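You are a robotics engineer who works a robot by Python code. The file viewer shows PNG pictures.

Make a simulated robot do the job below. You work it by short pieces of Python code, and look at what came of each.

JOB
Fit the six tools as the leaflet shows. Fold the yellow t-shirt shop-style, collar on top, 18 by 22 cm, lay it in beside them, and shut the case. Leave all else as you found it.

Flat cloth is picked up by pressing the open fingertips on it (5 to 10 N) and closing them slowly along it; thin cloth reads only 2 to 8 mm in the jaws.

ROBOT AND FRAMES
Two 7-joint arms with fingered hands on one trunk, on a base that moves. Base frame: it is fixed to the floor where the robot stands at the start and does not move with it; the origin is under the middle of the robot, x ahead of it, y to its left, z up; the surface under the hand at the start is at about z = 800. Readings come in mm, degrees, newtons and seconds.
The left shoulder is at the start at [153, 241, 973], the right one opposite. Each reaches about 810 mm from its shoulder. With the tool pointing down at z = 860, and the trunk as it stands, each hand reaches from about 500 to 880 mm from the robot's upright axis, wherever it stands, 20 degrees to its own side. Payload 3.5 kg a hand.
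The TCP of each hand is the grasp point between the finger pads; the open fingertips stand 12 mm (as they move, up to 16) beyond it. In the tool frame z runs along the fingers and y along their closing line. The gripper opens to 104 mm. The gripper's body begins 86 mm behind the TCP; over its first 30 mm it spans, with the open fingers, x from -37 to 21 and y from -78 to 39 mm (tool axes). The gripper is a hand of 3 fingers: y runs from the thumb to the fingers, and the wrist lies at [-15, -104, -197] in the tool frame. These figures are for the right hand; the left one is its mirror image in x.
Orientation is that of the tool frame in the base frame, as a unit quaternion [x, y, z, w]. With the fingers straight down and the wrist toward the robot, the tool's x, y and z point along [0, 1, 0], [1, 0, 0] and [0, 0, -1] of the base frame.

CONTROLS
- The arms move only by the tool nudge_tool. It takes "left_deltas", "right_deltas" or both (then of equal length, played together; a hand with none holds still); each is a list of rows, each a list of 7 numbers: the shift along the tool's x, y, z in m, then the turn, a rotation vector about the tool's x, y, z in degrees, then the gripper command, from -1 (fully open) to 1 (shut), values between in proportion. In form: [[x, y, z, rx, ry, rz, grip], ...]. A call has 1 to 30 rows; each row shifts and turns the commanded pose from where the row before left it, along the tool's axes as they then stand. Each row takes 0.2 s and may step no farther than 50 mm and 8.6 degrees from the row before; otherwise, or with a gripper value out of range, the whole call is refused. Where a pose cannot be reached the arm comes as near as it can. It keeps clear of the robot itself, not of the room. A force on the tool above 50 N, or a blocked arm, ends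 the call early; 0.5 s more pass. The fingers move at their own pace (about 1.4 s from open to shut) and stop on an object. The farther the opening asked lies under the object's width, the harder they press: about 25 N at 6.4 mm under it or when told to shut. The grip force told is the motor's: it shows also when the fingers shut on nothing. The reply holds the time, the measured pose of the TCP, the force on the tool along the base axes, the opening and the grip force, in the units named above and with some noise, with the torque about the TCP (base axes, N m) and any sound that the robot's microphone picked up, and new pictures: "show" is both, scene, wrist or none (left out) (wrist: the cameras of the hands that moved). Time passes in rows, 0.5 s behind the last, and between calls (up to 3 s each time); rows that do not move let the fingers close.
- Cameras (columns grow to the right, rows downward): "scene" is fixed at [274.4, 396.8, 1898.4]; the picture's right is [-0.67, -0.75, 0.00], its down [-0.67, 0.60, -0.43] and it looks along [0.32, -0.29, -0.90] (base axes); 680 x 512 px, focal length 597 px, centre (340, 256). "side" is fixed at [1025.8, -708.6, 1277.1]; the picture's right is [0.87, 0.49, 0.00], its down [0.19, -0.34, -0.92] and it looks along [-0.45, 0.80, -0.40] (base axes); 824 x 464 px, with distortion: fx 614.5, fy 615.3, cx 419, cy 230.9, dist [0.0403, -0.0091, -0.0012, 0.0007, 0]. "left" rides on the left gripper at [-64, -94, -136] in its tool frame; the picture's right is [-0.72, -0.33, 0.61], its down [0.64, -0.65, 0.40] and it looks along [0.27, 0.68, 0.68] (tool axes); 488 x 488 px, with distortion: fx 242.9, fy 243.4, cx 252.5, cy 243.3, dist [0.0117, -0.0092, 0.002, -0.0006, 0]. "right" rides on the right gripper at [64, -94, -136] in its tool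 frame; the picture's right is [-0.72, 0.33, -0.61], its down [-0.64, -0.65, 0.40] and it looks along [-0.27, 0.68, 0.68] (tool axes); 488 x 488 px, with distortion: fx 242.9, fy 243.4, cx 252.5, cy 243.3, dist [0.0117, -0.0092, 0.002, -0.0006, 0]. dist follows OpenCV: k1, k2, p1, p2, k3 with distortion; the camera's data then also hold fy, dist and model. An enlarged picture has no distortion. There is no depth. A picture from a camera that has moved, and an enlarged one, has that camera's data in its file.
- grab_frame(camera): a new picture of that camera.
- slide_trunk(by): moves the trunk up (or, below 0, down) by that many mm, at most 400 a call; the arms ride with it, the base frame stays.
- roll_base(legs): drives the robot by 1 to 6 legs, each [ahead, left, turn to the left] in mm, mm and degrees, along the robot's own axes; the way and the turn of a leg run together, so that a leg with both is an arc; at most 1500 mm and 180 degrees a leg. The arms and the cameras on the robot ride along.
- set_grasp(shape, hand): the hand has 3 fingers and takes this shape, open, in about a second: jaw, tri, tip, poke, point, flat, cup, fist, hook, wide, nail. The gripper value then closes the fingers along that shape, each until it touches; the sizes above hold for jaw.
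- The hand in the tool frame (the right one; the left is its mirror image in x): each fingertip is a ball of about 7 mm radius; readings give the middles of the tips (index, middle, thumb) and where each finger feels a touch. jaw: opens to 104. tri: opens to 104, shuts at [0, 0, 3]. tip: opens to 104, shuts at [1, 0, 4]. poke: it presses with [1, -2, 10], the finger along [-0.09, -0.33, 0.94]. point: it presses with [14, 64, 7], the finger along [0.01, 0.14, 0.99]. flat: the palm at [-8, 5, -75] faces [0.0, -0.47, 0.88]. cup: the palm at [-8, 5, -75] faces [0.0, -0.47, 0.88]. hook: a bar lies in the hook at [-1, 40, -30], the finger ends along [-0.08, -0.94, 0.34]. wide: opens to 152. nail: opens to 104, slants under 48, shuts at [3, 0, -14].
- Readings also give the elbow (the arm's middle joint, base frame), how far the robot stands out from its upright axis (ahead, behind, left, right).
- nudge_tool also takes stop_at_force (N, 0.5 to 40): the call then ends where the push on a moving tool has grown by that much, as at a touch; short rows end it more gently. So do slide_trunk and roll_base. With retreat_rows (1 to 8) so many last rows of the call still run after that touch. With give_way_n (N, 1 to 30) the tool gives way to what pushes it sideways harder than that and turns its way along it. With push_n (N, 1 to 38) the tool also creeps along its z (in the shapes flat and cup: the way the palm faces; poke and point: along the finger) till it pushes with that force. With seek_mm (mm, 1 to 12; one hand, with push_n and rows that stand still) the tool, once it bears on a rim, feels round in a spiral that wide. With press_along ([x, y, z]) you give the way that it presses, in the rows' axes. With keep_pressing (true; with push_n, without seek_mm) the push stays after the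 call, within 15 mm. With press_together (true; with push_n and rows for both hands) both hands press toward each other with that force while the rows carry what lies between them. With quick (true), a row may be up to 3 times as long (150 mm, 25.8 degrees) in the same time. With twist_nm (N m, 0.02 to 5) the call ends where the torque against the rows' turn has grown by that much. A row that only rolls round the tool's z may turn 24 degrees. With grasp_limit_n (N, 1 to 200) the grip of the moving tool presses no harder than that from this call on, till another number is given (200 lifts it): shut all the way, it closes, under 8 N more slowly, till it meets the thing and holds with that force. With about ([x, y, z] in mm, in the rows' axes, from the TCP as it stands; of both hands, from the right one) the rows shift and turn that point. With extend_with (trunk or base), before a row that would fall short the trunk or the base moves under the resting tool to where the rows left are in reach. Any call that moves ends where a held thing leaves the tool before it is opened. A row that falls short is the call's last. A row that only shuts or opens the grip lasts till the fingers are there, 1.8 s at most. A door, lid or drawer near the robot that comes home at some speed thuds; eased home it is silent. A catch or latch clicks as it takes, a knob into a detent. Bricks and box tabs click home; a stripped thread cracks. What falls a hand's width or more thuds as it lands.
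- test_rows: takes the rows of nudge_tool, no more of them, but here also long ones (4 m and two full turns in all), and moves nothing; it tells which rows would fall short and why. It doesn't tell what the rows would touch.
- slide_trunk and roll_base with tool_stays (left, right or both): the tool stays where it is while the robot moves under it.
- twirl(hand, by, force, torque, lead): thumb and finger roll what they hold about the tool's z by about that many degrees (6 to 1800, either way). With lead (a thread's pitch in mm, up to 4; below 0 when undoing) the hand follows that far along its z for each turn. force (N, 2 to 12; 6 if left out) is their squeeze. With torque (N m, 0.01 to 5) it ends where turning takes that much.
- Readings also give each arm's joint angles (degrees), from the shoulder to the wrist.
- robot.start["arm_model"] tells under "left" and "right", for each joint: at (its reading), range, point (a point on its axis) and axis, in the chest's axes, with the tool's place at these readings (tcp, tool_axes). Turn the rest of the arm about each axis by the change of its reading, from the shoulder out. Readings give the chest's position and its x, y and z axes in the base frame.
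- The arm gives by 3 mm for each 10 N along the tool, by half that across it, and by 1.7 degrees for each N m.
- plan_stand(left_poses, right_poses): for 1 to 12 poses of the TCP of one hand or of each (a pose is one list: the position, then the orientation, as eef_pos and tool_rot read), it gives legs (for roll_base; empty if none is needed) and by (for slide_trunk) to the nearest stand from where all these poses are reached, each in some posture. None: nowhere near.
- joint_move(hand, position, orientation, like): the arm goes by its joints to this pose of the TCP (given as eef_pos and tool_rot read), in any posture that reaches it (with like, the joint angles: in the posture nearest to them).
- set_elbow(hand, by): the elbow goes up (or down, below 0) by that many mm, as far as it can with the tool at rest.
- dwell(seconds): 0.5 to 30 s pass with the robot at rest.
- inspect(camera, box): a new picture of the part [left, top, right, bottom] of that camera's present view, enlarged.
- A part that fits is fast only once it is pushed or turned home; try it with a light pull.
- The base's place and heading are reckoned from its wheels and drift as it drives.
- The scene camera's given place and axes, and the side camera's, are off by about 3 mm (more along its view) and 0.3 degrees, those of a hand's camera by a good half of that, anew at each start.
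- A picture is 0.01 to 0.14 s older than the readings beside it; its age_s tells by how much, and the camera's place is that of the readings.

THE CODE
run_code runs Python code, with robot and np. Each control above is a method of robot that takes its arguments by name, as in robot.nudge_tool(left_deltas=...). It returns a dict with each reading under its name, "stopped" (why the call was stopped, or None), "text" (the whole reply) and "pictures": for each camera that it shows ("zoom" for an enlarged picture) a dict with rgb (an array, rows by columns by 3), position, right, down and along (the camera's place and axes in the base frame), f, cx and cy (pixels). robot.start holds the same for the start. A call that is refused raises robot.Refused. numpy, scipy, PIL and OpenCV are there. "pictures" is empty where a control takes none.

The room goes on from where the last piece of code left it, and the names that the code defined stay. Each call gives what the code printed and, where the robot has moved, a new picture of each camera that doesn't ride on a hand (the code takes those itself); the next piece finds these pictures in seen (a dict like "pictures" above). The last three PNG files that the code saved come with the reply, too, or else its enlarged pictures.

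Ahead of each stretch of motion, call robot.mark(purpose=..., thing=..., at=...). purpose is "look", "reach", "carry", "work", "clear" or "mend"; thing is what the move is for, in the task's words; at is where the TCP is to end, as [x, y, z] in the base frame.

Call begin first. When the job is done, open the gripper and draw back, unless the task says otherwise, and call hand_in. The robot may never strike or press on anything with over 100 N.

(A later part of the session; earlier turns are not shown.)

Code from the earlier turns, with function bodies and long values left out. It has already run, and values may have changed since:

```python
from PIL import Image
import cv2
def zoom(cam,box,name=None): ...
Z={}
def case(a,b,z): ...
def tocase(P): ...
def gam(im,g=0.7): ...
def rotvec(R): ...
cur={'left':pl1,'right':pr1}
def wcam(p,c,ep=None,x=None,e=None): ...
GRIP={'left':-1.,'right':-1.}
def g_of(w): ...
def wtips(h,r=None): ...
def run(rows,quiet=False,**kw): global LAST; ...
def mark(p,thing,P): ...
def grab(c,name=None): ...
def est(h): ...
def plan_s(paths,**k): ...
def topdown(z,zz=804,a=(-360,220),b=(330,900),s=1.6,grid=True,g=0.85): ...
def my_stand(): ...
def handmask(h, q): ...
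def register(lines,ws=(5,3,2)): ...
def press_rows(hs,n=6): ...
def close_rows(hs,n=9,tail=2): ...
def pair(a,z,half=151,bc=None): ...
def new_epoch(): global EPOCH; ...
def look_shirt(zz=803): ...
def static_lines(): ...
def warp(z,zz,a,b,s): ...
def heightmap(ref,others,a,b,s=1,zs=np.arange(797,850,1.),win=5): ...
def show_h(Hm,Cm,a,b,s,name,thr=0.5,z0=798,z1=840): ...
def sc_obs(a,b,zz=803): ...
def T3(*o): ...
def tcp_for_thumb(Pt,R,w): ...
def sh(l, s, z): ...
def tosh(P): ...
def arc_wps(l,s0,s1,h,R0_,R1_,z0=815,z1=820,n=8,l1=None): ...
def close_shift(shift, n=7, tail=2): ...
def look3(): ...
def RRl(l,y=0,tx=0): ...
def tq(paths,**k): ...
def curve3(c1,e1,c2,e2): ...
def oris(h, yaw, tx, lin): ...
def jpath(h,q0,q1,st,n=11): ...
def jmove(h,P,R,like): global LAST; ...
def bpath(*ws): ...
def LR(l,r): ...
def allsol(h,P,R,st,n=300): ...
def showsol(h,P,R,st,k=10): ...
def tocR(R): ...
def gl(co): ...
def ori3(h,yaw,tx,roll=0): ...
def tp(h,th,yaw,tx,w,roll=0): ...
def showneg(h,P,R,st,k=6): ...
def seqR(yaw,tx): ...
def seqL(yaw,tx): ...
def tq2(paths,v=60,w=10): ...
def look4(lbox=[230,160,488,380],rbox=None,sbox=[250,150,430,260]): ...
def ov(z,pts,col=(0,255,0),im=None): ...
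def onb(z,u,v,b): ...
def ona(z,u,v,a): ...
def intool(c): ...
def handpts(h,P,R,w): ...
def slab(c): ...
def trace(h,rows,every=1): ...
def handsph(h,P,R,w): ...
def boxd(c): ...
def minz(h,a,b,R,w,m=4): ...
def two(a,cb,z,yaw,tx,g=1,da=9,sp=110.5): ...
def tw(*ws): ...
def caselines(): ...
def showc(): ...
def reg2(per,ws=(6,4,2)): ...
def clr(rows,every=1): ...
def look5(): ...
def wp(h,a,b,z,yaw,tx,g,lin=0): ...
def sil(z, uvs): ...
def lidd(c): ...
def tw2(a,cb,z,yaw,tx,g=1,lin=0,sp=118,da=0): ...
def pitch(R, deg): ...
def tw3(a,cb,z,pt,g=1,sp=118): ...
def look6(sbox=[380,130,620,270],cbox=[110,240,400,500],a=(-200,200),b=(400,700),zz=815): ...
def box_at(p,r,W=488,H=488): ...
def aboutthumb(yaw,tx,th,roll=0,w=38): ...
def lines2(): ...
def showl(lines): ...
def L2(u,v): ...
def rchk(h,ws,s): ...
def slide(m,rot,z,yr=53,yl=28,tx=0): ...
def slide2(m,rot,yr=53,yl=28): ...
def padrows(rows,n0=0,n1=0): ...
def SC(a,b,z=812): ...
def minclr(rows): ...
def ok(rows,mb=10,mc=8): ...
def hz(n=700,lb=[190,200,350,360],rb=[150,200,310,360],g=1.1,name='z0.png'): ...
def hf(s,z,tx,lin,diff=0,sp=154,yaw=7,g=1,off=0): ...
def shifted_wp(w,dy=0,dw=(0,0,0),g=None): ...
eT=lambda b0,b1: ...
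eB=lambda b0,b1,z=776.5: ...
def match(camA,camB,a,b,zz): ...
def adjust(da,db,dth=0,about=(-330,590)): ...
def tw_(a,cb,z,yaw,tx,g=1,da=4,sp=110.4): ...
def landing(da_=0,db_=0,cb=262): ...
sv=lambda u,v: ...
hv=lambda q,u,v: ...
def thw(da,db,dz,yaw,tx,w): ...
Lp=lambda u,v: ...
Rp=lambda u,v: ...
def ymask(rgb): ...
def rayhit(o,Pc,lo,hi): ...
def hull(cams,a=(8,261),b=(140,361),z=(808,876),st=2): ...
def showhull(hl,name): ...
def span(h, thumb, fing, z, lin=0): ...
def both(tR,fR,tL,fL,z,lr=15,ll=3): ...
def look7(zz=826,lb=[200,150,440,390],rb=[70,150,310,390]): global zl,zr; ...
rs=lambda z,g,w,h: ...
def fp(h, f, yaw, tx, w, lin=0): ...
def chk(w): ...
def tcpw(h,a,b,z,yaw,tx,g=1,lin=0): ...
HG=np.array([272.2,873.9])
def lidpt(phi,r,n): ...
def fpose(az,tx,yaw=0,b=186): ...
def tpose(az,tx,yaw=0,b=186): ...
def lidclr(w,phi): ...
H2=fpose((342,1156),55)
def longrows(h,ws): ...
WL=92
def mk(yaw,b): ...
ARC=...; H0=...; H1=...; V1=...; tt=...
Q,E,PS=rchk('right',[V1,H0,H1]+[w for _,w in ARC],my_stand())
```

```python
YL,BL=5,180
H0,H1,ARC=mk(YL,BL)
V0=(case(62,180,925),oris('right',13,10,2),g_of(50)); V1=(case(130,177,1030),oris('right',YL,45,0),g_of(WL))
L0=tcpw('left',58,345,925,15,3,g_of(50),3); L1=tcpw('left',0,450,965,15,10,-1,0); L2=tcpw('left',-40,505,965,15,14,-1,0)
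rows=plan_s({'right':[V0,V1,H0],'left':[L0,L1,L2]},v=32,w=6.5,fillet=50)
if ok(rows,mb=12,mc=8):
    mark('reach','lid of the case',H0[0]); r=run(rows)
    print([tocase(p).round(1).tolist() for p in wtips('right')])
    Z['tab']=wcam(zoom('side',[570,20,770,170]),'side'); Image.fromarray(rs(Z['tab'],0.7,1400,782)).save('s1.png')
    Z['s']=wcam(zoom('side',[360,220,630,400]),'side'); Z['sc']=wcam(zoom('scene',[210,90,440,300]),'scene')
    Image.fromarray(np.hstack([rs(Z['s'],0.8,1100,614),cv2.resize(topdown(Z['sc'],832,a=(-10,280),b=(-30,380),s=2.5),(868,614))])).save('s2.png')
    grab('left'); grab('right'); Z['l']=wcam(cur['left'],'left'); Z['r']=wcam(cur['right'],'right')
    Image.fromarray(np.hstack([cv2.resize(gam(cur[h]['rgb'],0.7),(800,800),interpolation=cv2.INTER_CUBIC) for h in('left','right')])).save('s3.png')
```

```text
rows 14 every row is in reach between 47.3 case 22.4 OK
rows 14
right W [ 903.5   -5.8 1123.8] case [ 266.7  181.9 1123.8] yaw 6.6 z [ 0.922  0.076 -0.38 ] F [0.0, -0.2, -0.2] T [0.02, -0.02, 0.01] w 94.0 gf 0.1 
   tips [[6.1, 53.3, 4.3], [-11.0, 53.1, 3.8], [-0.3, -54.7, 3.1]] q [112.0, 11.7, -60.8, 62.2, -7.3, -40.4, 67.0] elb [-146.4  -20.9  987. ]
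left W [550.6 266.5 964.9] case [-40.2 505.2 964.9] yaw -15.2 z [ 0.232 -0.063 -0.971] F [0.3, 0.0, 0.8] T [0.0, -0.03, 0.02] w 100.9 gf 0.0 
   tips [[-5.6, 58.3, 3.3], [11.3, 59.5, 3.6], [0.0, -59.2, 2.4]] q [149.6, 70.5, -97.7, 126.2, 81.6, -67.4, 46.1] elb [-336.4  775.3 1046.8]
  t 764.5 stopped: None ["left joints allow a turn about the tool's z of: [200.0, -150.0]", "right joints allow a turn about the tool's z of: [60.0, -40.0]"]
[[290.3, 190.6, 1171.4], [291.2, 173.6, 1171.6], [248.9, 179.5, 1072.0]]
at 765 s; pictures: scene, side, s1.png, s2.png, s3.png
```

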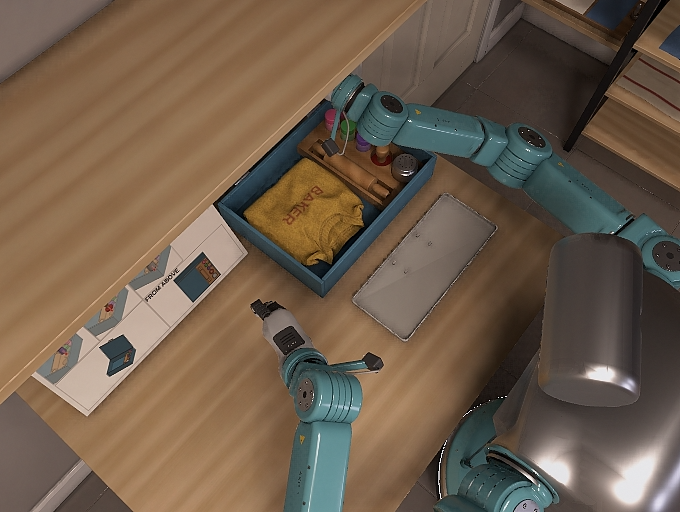

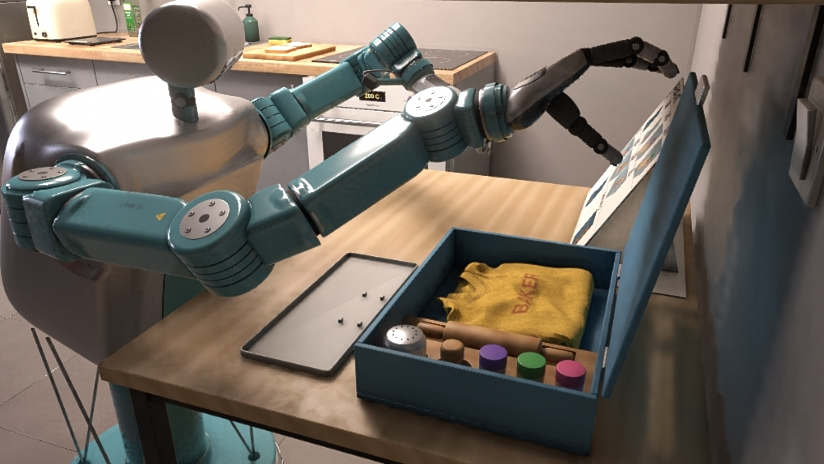

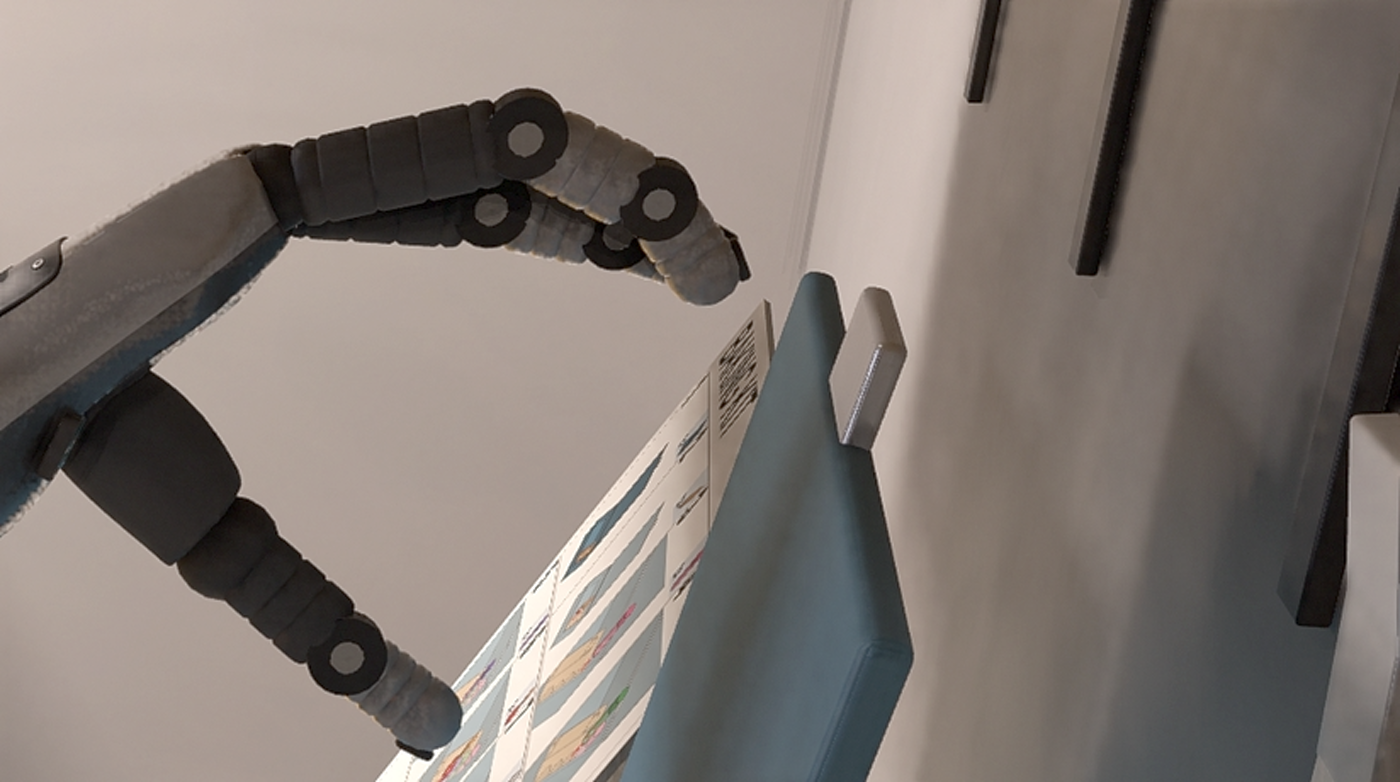

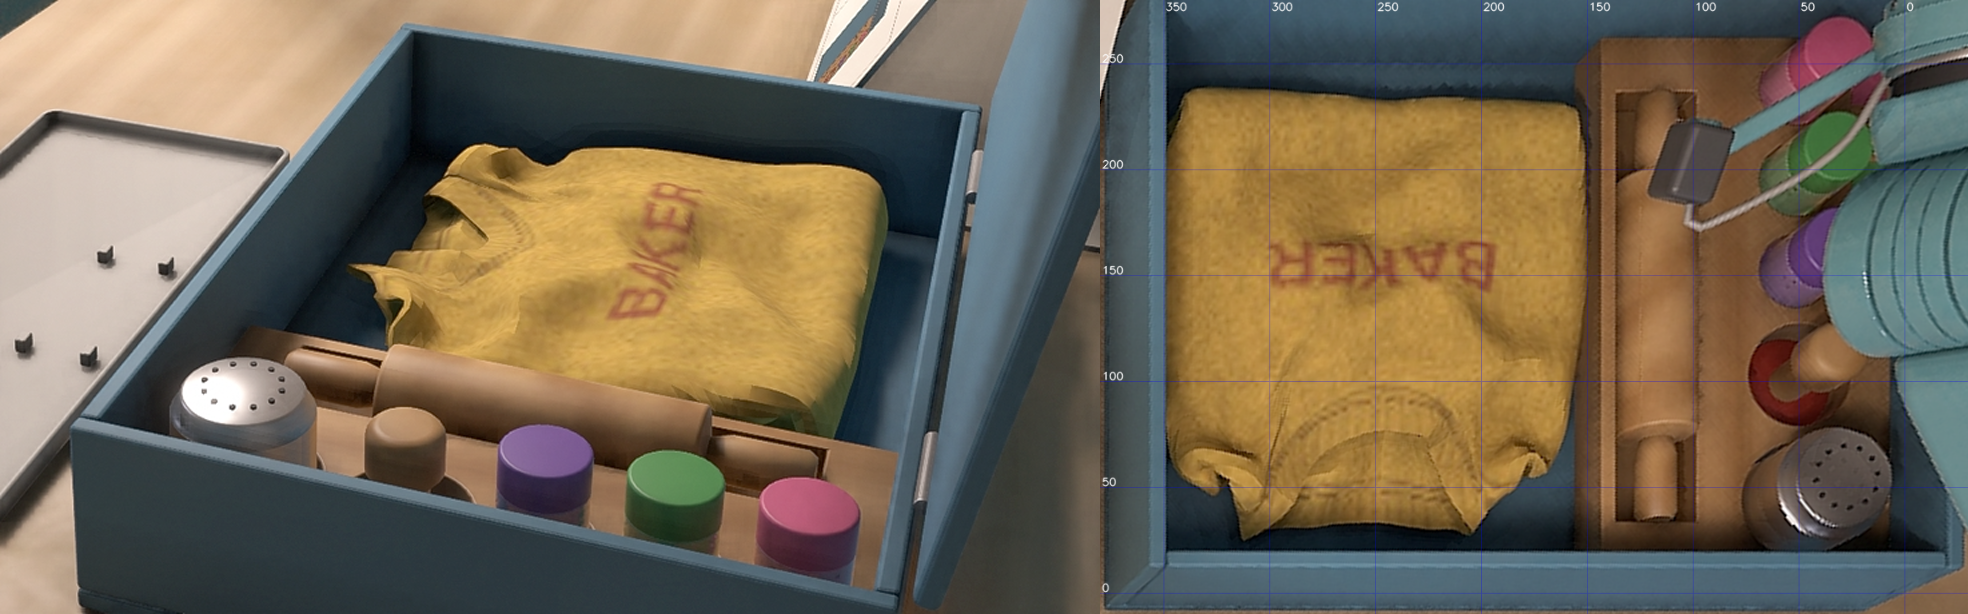

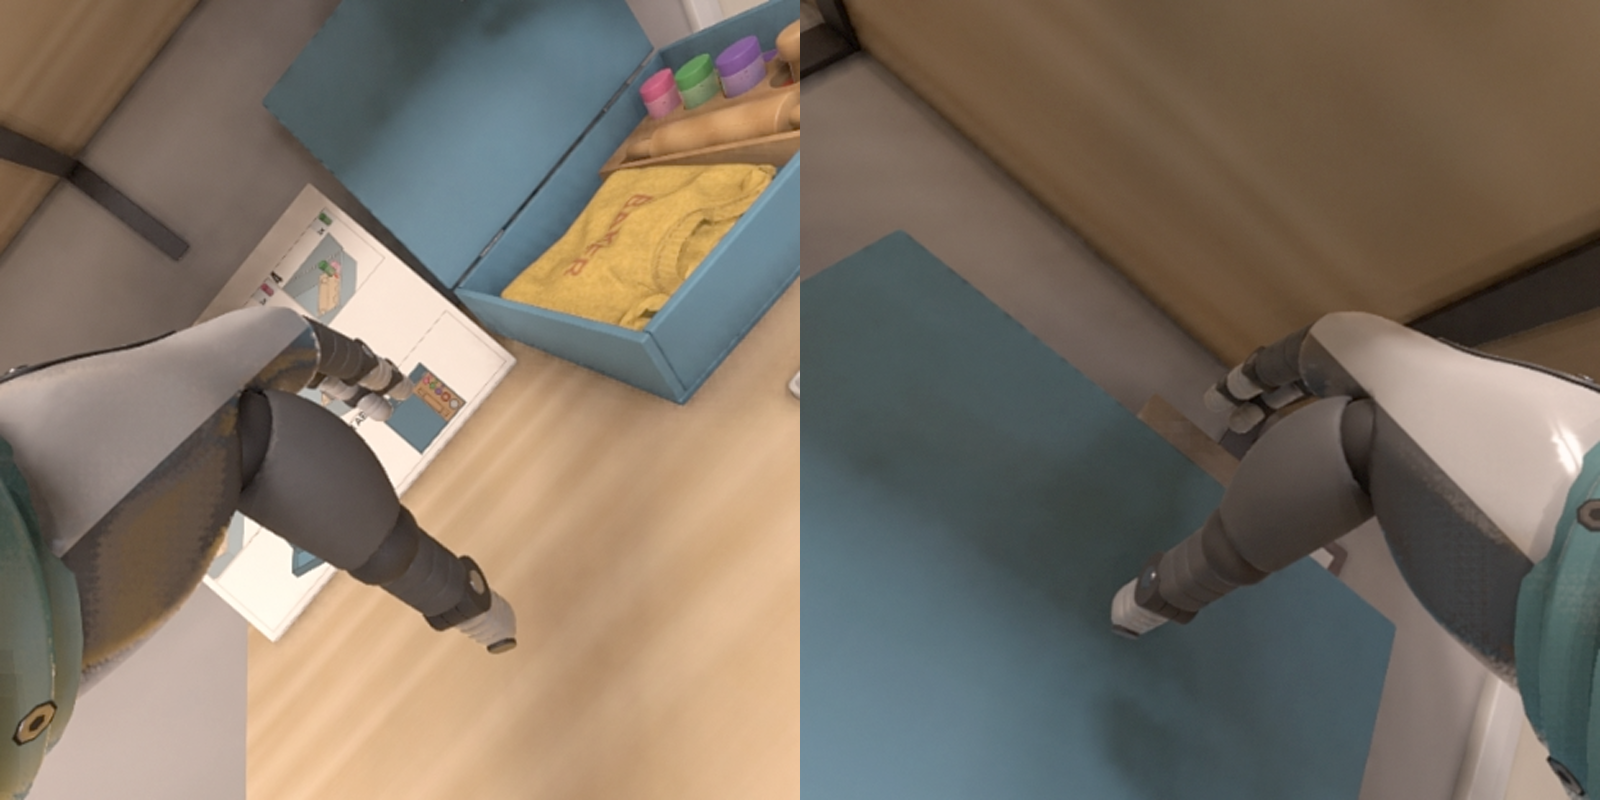

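```python
t=Z['tab']; sc_=824/1400; P,R=est('right'); TP={}
for n_,(u,v),b_ in [('f ball',(702,270),174),('f dip',(658,203),166),('f pip',(525,138),162),('f nail',(748,278),174),('th ball',(428,712),179.5),('th ip',(346,657),170),('th nail',(432,755),179.5),('tab top out',(906,350),150)]:
    q=onb(t,u*sc_,v*sc_,b_); TP[n_]=R.T@(case(*q)-P); print(n_,q,'tool',TP[n_].round(1))
z1=zoom('scene',[150,235,250,320]); z2=zoom('left',[225,205,300,295])
Image.fromarray(np.hstack([rs(z1,1.0,930,700),rs(z2,1.2,700,700)])).save('s1.png')
```

```text
f ball [ 291.9  174.  1168.9] tool [-11.3  50.9   3.6]
f dip [ 281.7  166.  1182.5] tool [-18.5  59.3 -11.6]
f pip [ 255.4  162.  1194.2] tool [-20.3  60.  -40.6]
f nail [ 300.6  174.  1167.8] tool [-12.   53.2  12. ]
th ball [ 250.7  179.5 1071.5] tool [ -1.  -54.5   3. ]
th ip [ 232.8  170.  1084.6] tool [ -9.1 -49.6 -19.2]
th nail [ 252.7  179.5 1062. ] tool [ -1.1 -62.5   8.4]
tab top out [ 329.8  150.  1159.7] tool [-38.4  55.6  40.2]
at 765 s; pictures: s1.png
```

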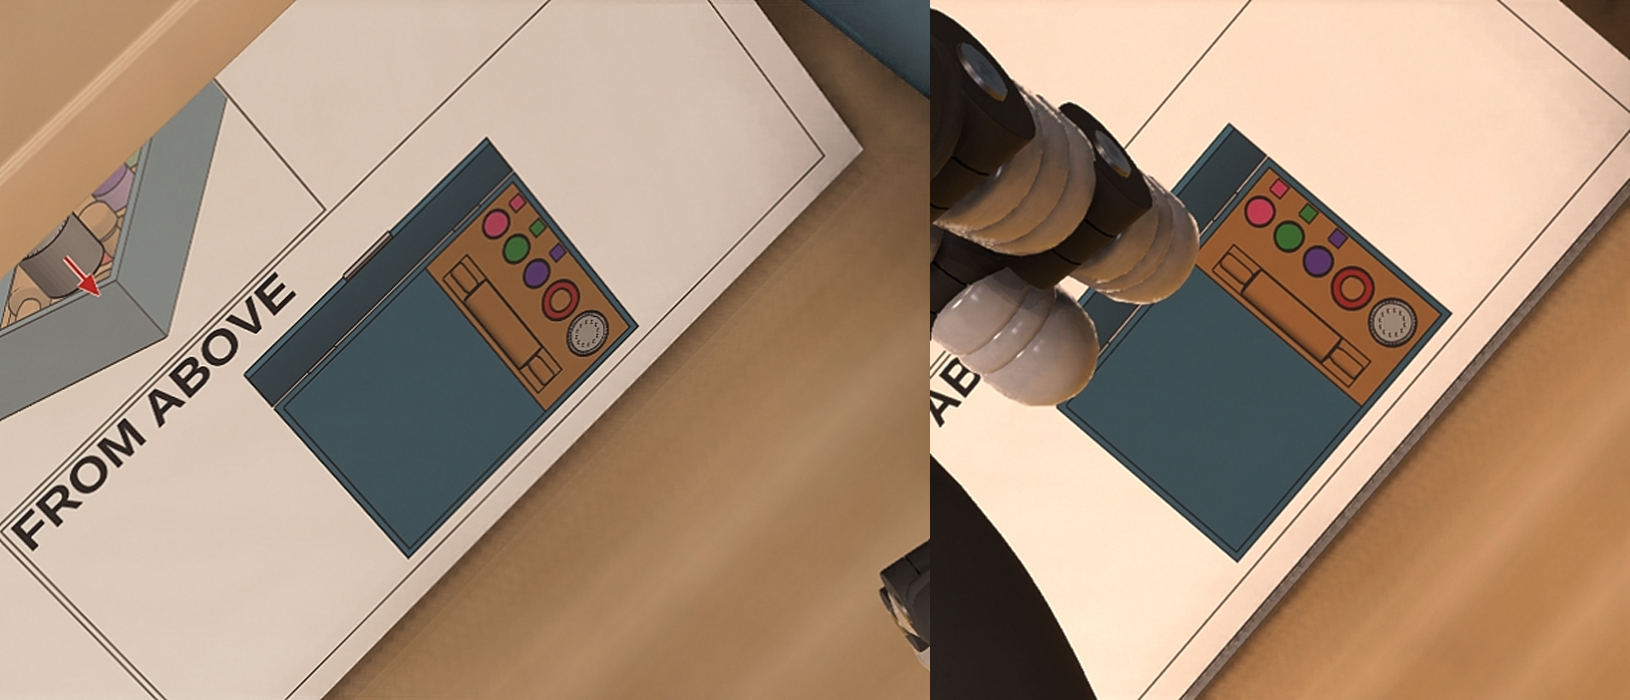

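```python
YL,BL=8,221
THC=np.array([[-54.5,3,7.3],[-52,-8,7.3],[-49.6,-19.2,8.7],[-45,-35,9.5],[-40,-52,12],[-36,-72,16]])
def thumb_gap(w,phi):
    ts=np.linspace(0,len(THC)-1,40); C=np.stack([np.interp(ts,np.arange(len(THC)),THC[:,i]) for i in range(3)],1)
    c=np.array([tocase(w[0]+w[1]@np.array([0,y,z])) for y,z,_ in C]); p=np.radians(phi); d=c[:,[0,2]]-HG
    q=np.stack([d@[-np.cos(p),np.sin(p)],d@[np.sin(p),np.cos(p)]],1)
    def bd(lo,hi):
        e=np.maximum(np.array(lo)-q,q-np.array(hi)); return np.where((e>0).any(1),np.linalg.norm(np.maximum(e,0),axis=1),e.max(1))
    return (np.minimum(bd((3,0),(272,8)),bd((272,1),(292,7)))-C[:,2]).min()
def tcontact(phi,r_,tx,yaw,b,gap=0):
    n_=-20.
    for _ in range(12): n_+=0.9*(thumb_gap(tpose(lidpt(phi,r_,n_),tx,yaw,b),phi)-gap)
    return tpose(lidpt(phi,r_,n_),tx,yaw,b),n_
H1=fpose((338,1174),65,YL,BL); H2=fpose((346,1156),62.5,YL,BL)
ARC=[(100,H2)]+[(ph,fpose(lidpt(ph,289,21),62.5+(100-ph),YL,BL)) for ph in(96,91,86)]
for ph,r_,tx,bb in((79,194,78,216),(71,202,76,213),(62,214,73,209),(52,234,71,203),(42,255,69,197),(32,272,68,192),(22,281,67,189),(12,283,67,188),(5,283,67,188),(0,283,67,188)):
    w,n_=tcontact(ph,r_,tx,YL,bb); ARC.append((ph,w))
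for ph,w in ARC: print(ph,tocase(w[0]).round(),'thumbgap %.1f'%thumb_gap(w,ph),lidclr(w,ph))
tt=robot.test_rows(right_deltas=longrows('right',[H1]+[w for _,w in ARC])); print(tt['text'].split('\n')[0])
```

```text
100 [ 318.  219. 1111.] thumbgap 2.1 thumb 1.9 fingers 0.9 rest 58.3 | T(r,n) [186.  -9.] F [288.  22.] | top 1191 low 1051 case 176.9
96 [ 298.  220. 1112.] thumbgap 4.8 thumb 4.7 fingers -1.9 rest 60.9 | T(r,n) [184. -12.] F [286.  19.] | top 1192 low 1050 case 175.4
91 [ 278.  220. 1114.] thumbgap 4.9 thumb 4.8 fingers -2.0 rest 60.8 | T(r,n) [184. -12.] F [286.  19.] | top 1192 low 1033 case 165.6
86 [ 257.  221. 1113.] thumbgap 5.0 thumb 4.9 fingers -2.1 rest 60.9 | T(r,n) [184. -12.] F [286.  19.] | top 1191 low 1013 case 142.8
79 [ 236.  219. 1116.] thumbgap -0.1 thumb 0.1 fingers 11.5 rest 46.7 | T(r,n) [191.  -7.] F [289.  33.] | top 1193 low 1010 case 137.4
71 [ 210.  217. 1116.] thumbgap 0.0 thumb 0.6 fingers 16.3 rest 34.4 | T(r,n) [199.  -8.] F [289.  49.] | top 1193 low 1017 case 143.3
62 [ 178.  213. 1112.] thumbgap 0.0 thumb 1.1 fingers 27.5 rest 27.5 | T(r,n) [211.  -8.] F [287.  66.] | top 1190 low 1025 case 154.4
52 [ 137.  207. 1106.] thumbgap 0.0 thumb 1.7 fingers 49.0 rest 35.7 | T(r,n) [231.  -9.] F [291.  80.] | top 1185 low 1027 case 167.7
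42 [  95.  202. 1091.] thumbgap 0.0 thumb 2.1 fingers 69.4 rest 54.3 | T(r,n) [253.  -9.] F [292.  90.] | top 1170 low 1019 case 169.5
32 [  55.  197. 1062.] thumbgap -0.0 thumb 2.6 fingers 79.7 rest 69.2 | T(r,n) [270. -11.] F [290.  94.] | top 1142 low 995 case 130.0
22 [  26.  194. 1022.] thumbgap 0.0 thumb 1.9 fingers 79.5 rest 75.5 | T(r,n) [280. -12.] F [280.  94.] | top 1101 low 958 case 86.4
12 [ 11. 193. 973.] thumbgap -0.0 thumb 1.8 fingers 75.7 rest 74.8 | T(r,n) [283. -14.] F [264.  91.] | top 1053 low 909 case 38.5
5 [  7. 193. 937.] thumbgap -0.1 thumb 1.8 fingers 70.5 rest 72.5 | T(r,n) [283. -16.] F [251.  86.] | top 1016 low 873 case 6.9
0 [  7. 193. 910.] thumbgap 0.0 thumb 2.0 fingers 65.4 rest 70.5 | T(r,n) [283. -18.] F [243.  81.] | top 990 low 846 case 3.9
every row is in reach
at 765 s; pictures: scene, side
```

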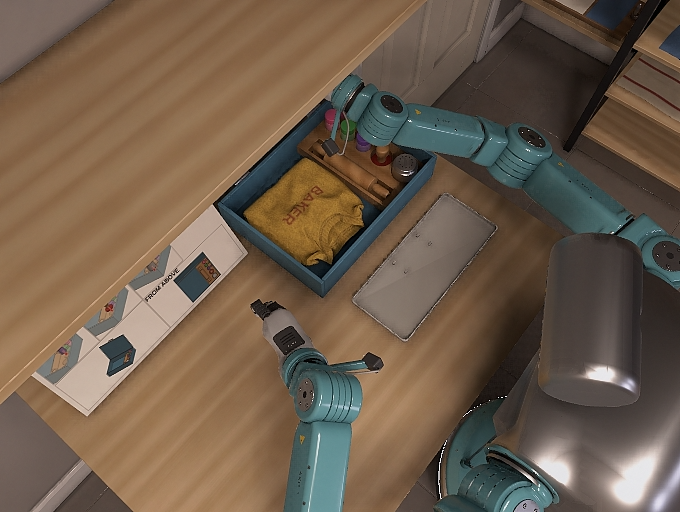

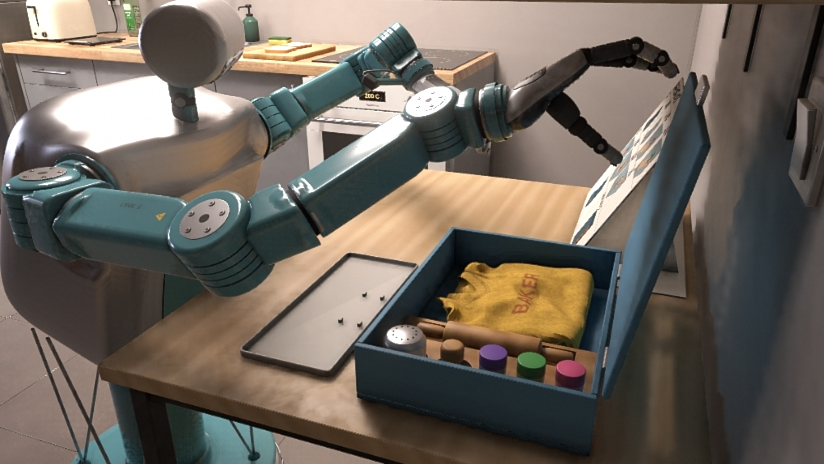

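```python
H1a=fpose((315,1176),66,YL,212); H1=fpose((340,1175),64,YL,BL); H2=fpose((345.5,1156),61.5,YL,BL)
print(thumb_gap(H1,100),thumb_gap(H2,100))
rows=plan_s({'right':[H1a,H1,H2]},v=11,w=3,fillet=8)
for row in rows['right_deltas']: row[6]=GRIP['right']
if ok(rows):
    mark('reach','lid of the case',H2[0]); r=run(rows)
    print([tocase(p).round(1).tolist() for p in wtips('right')],[l for l in r['text'].split('\n') if 'touch' in l or 'sound' in l])
    Z['tab']=wcam(zoom('side',[610,40,770,170]),'side'); Image.fromarray(rs(Z['tab'],0.7,1400,782)).save('s1.png')
    zr=zoom('right',[190,200,330,340]); Image.fromarray(rs(zr,0.6,800,800)).save('s2.png')
```

```text
8.61908617924325 4.3230659402217055
rows 9 every row is in reach between 239.9 case 145.8 OK
rows 9
right W [ 948.7   38.7 1111.8] case [ 318.2  219.  1111.8] yaw 7.2 z [ 0.873  0.127 -0.471] F [0.2, -0.5, -0.2] T [0.03, -0.01, -0.08] w 94.0 gf 0.0 
   tips [[6.1, 53.3, 4.3], [-11.0, 53.1, 3.8], [-0.3, -54.7, 3.1]] q [122.5, -9.2, -60.7, 15.6, 2.8, -17.3, 60.0] elb [-159.6   88.9 1040.7]
  t 766.8 stopped: None ["right joints allow a turn about the tool's z of: [0.0, 0.0]"]
[[346.0, 228.7, 1156.8], [347.9, 211.7, 1156.7], [295.4, 215.8, 1062.0]] []
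at 767 s; pictures: scene, side, s1.png, s2.png
```

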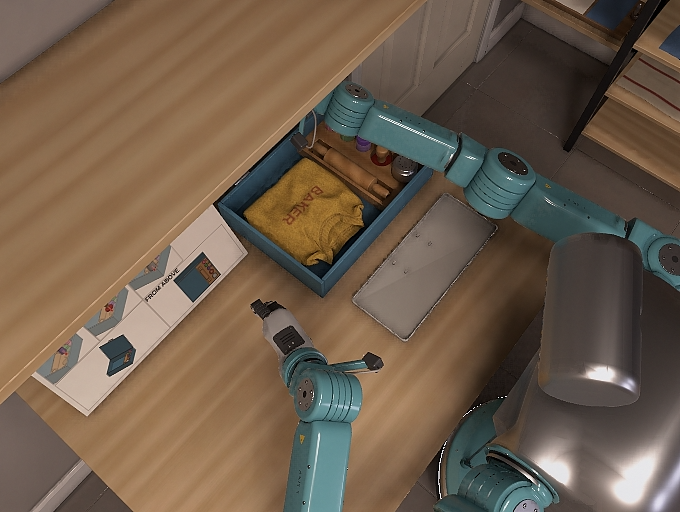

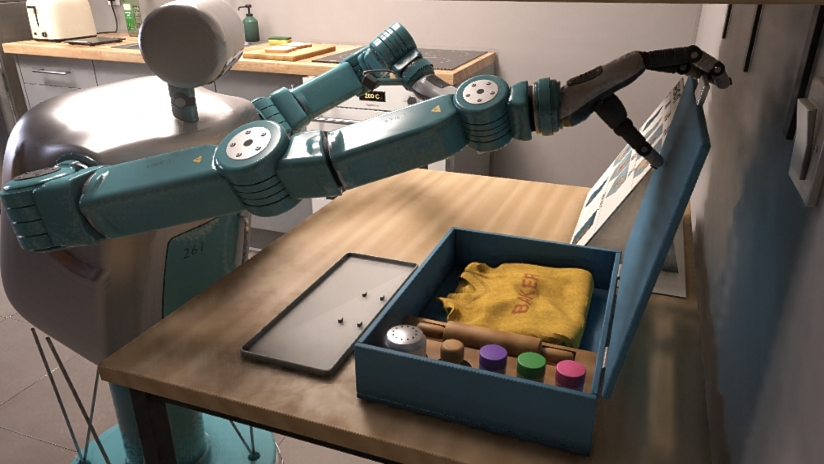

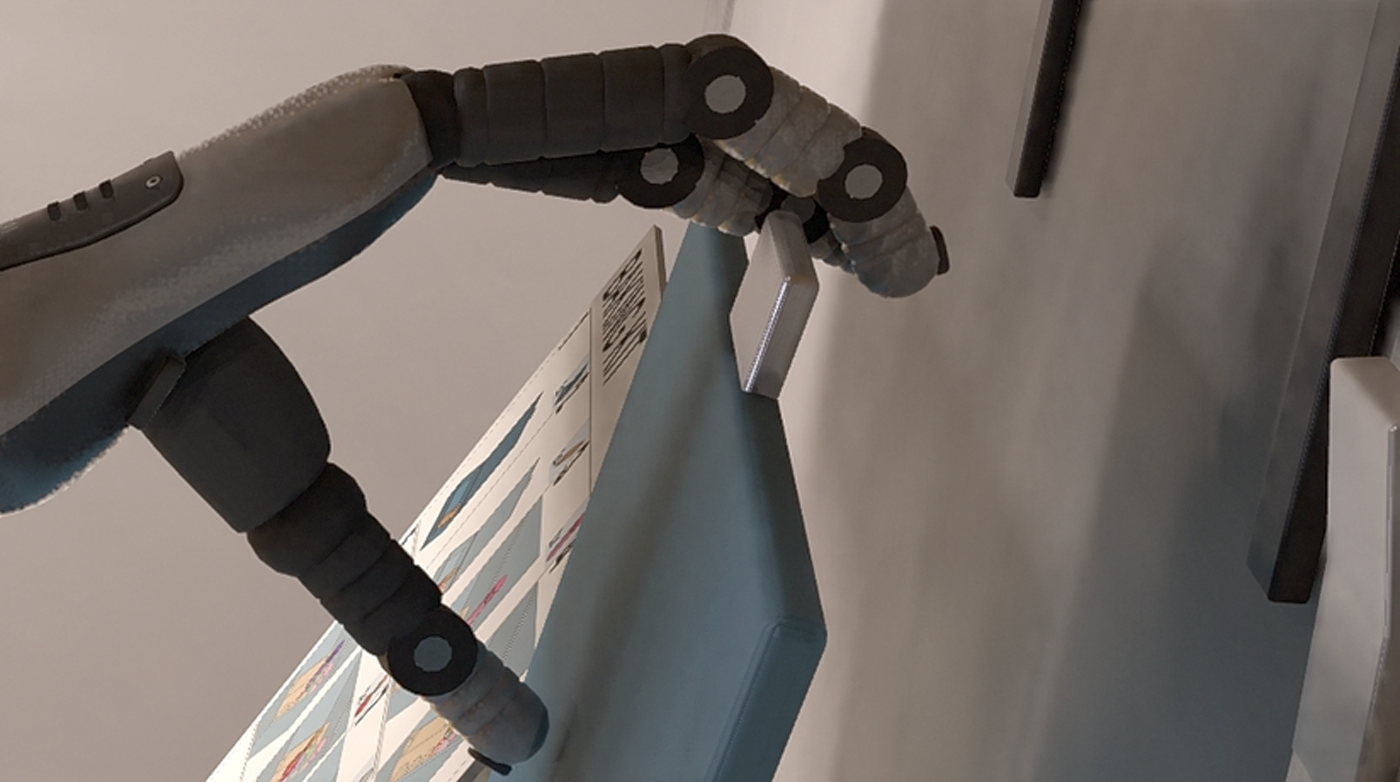

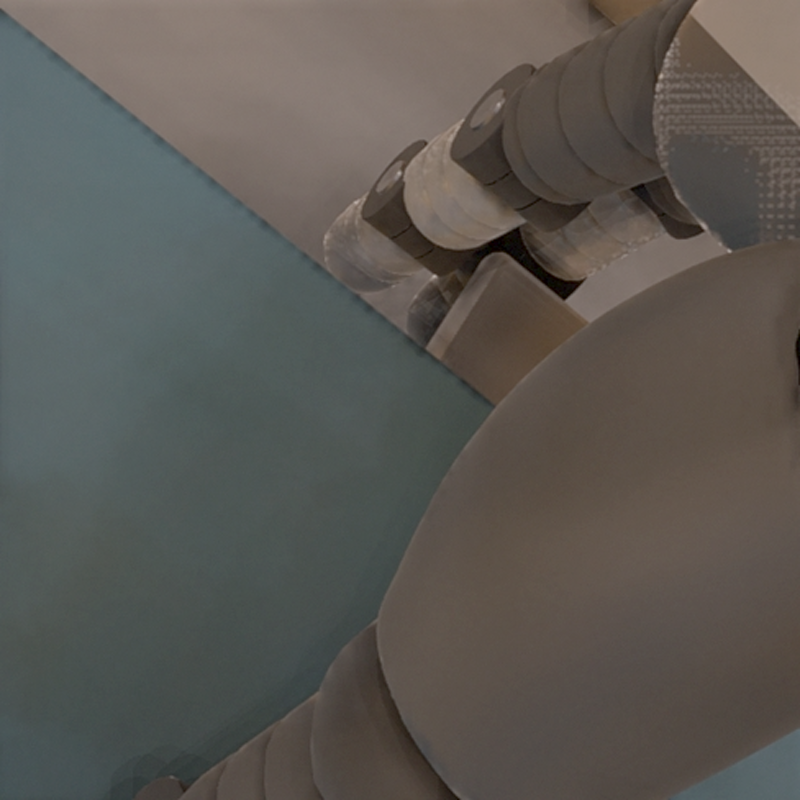

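```python
A1_=[fpose(lidpt(ph,288,18),tx,YL,BL-1) for ph,tx in((98,63.5),(94,68),(90,72),(86,76))]
for w,ph in zip(A1_,(98,94,90,86)): print(ph,round(thumb_gap(w,ph),1))
ws=A1_+[w for ph,w in ARC if 62<=ph<=79]
rows=plan_s({'right':ws},v=12,w=3,fillet=12)
for row in rows['right_deltas']: row[6]=GRIP['right']
if ok(rows):
    mark('work','lid of the case',ws[-1][0]); r=run(rows)
    print([tocase(p).round(1).tolist() for p in wtips('right')],[l for l in r['text'].split('\n') if 'touch' in l or 'sound' in l])
    Z['tab']=wcam(zoom('side',[420,30,700,250]),'side'); Image.fromarray(rs(Z['tab'],0.7,1400,782)).save('s1.png')
```

```text
98 9.5
94 8.7
90 8.8
86 8.8
rows 14 every row is in reach between 201.2 case 137.1 OK
rows 14
right W [ 809.2   10.  1111.4] case [ 175.9  212.  1111.4] yaw 9.3 z [ 0.947  0.134 -0.292] F [-1.5, -0.7, -0.7] T [0.04, 0.05, 0.01] w 91.4 gf 0.0 
   tips [[6.1, 53.3, 4.3], [-11.0, 53.1, 3.8], [0.7, -54.7, 2.8]] q [105.3, 19.3, -62.3, 91.7, -13.7, -56.1, 71.6] elb [-155.6  -58.1  951. ]
  t 769.9 stopped: None ['right_touch: [-, -, [0.8, -49.7, 6.4]]', "right joints allow a turn about the tool's z of: [150.0, -350.0]"]
[[194.5, 221.1, 1161.1], [196.4, 204.1, 1161.1], [162.7, 210.5, 1058.2]] ['right_touch: [-, -, [0.8, -49.7, 6.4]]']
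at 770 s; pictures: scene, side, s1.png
```

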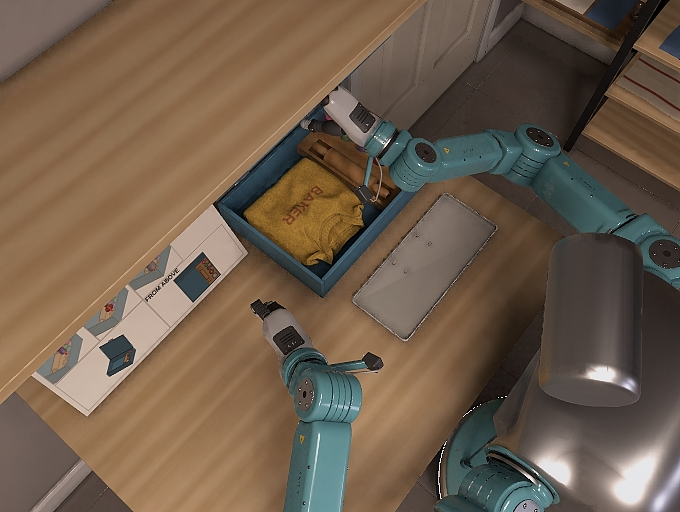

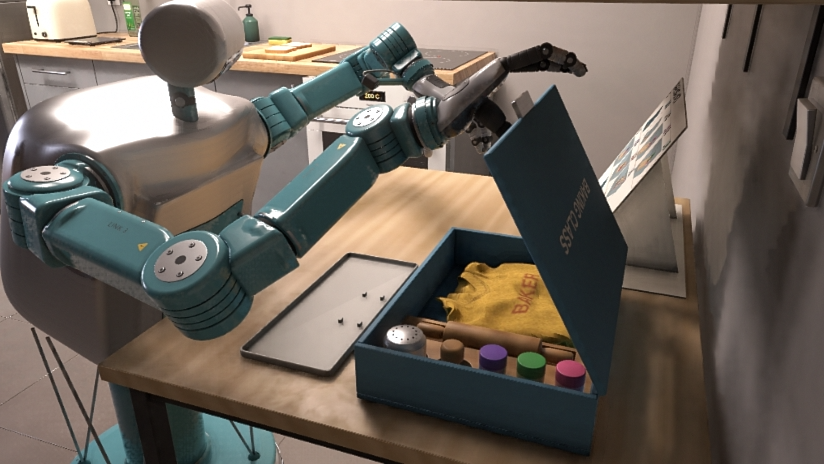

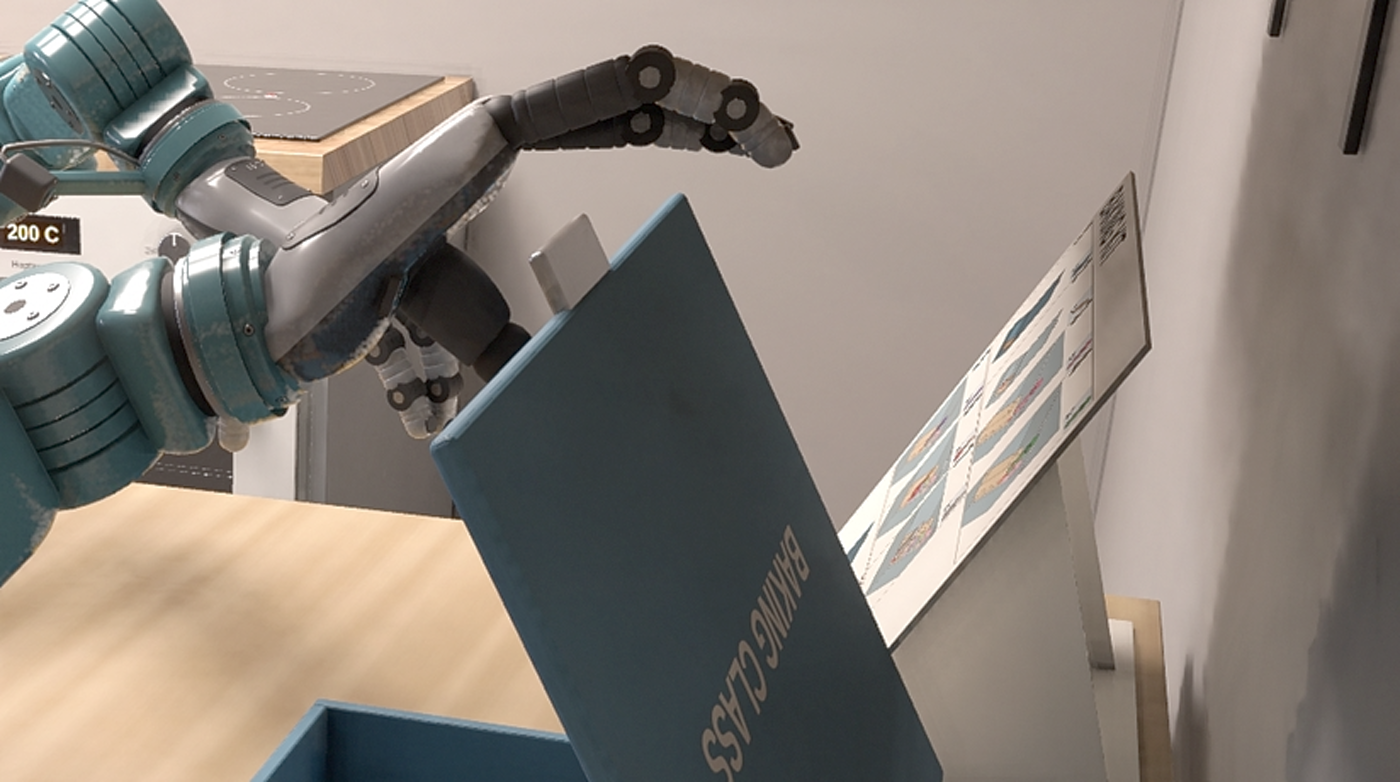

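```python
w7,_=tcontact(7,283,67,YL,188)
ws=[w for ph,w in ARC if 12<=ph<=52]+[w7]
rows=plan_s({'right':ws},v=19,w=3,fillet=20)
for row in rows['right_deltas']: row[6]=GRIP['right']
if ok(rows,mc=5):
    mark('work','lid of the case',ws[-1][0]); r=run(rows)
    print([tocase(p).round(1).tolist() for p in wtips('right')],[l for l in r['text'].split('\n') if 'touch' in l or 'sound' in l])
    Z['tab']=wcam(zoom('side',[330,200,480,360]),'side'); Image.fromarray(rs(Z['tab'],0.7,1400,782)).save('s1.png')
    grab('left'); grab('right')
    Image.fromarray(np.hstack([cv2.resize(gam(cur[h]['rgb'],0.8),(800,800),interpolation=cv2.INTER_CUBIC) for h in('left','right')])).save('s3.png')
```

```text
rows 16 every row is in reach between 205.4 case 14.6 OK
rows 16
right W [645.5 -34.5 947.1] case [  7.4 193.2 947.1] yaw 7.5 z [ 0.91   0.128 -0.394] F [-0.9, -0.9, -1.8] T [0.0, 0.01, -0.04] w 92.7 gf 0.1 
   tips [[6.1, 53.3, 4.3], [-11.0, 53.1, 3.8], [0.2, -54.0, 2.3]] q [84.6, 32.6, -73.5, 135.8, -28.8, -85.4, 74.1] elb [-204.9 -122.9  857.8]
  t 773.5 stopped: None ['right_touch: [-, -, [1.1, -46.3, -8.1]]', "right joints allow a turn about the tool's z of: [100.0, -110.0]"]
[[31.3, 202.6, 994.4], [33.1, 185.6, 994.3], [-11.7, 191.0, 896.5]] ['right_touch: [-, -, [1.1, -46.3, -8.1]]']
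at 774 s; pictures: scene, side, s1.png, s3.png
```

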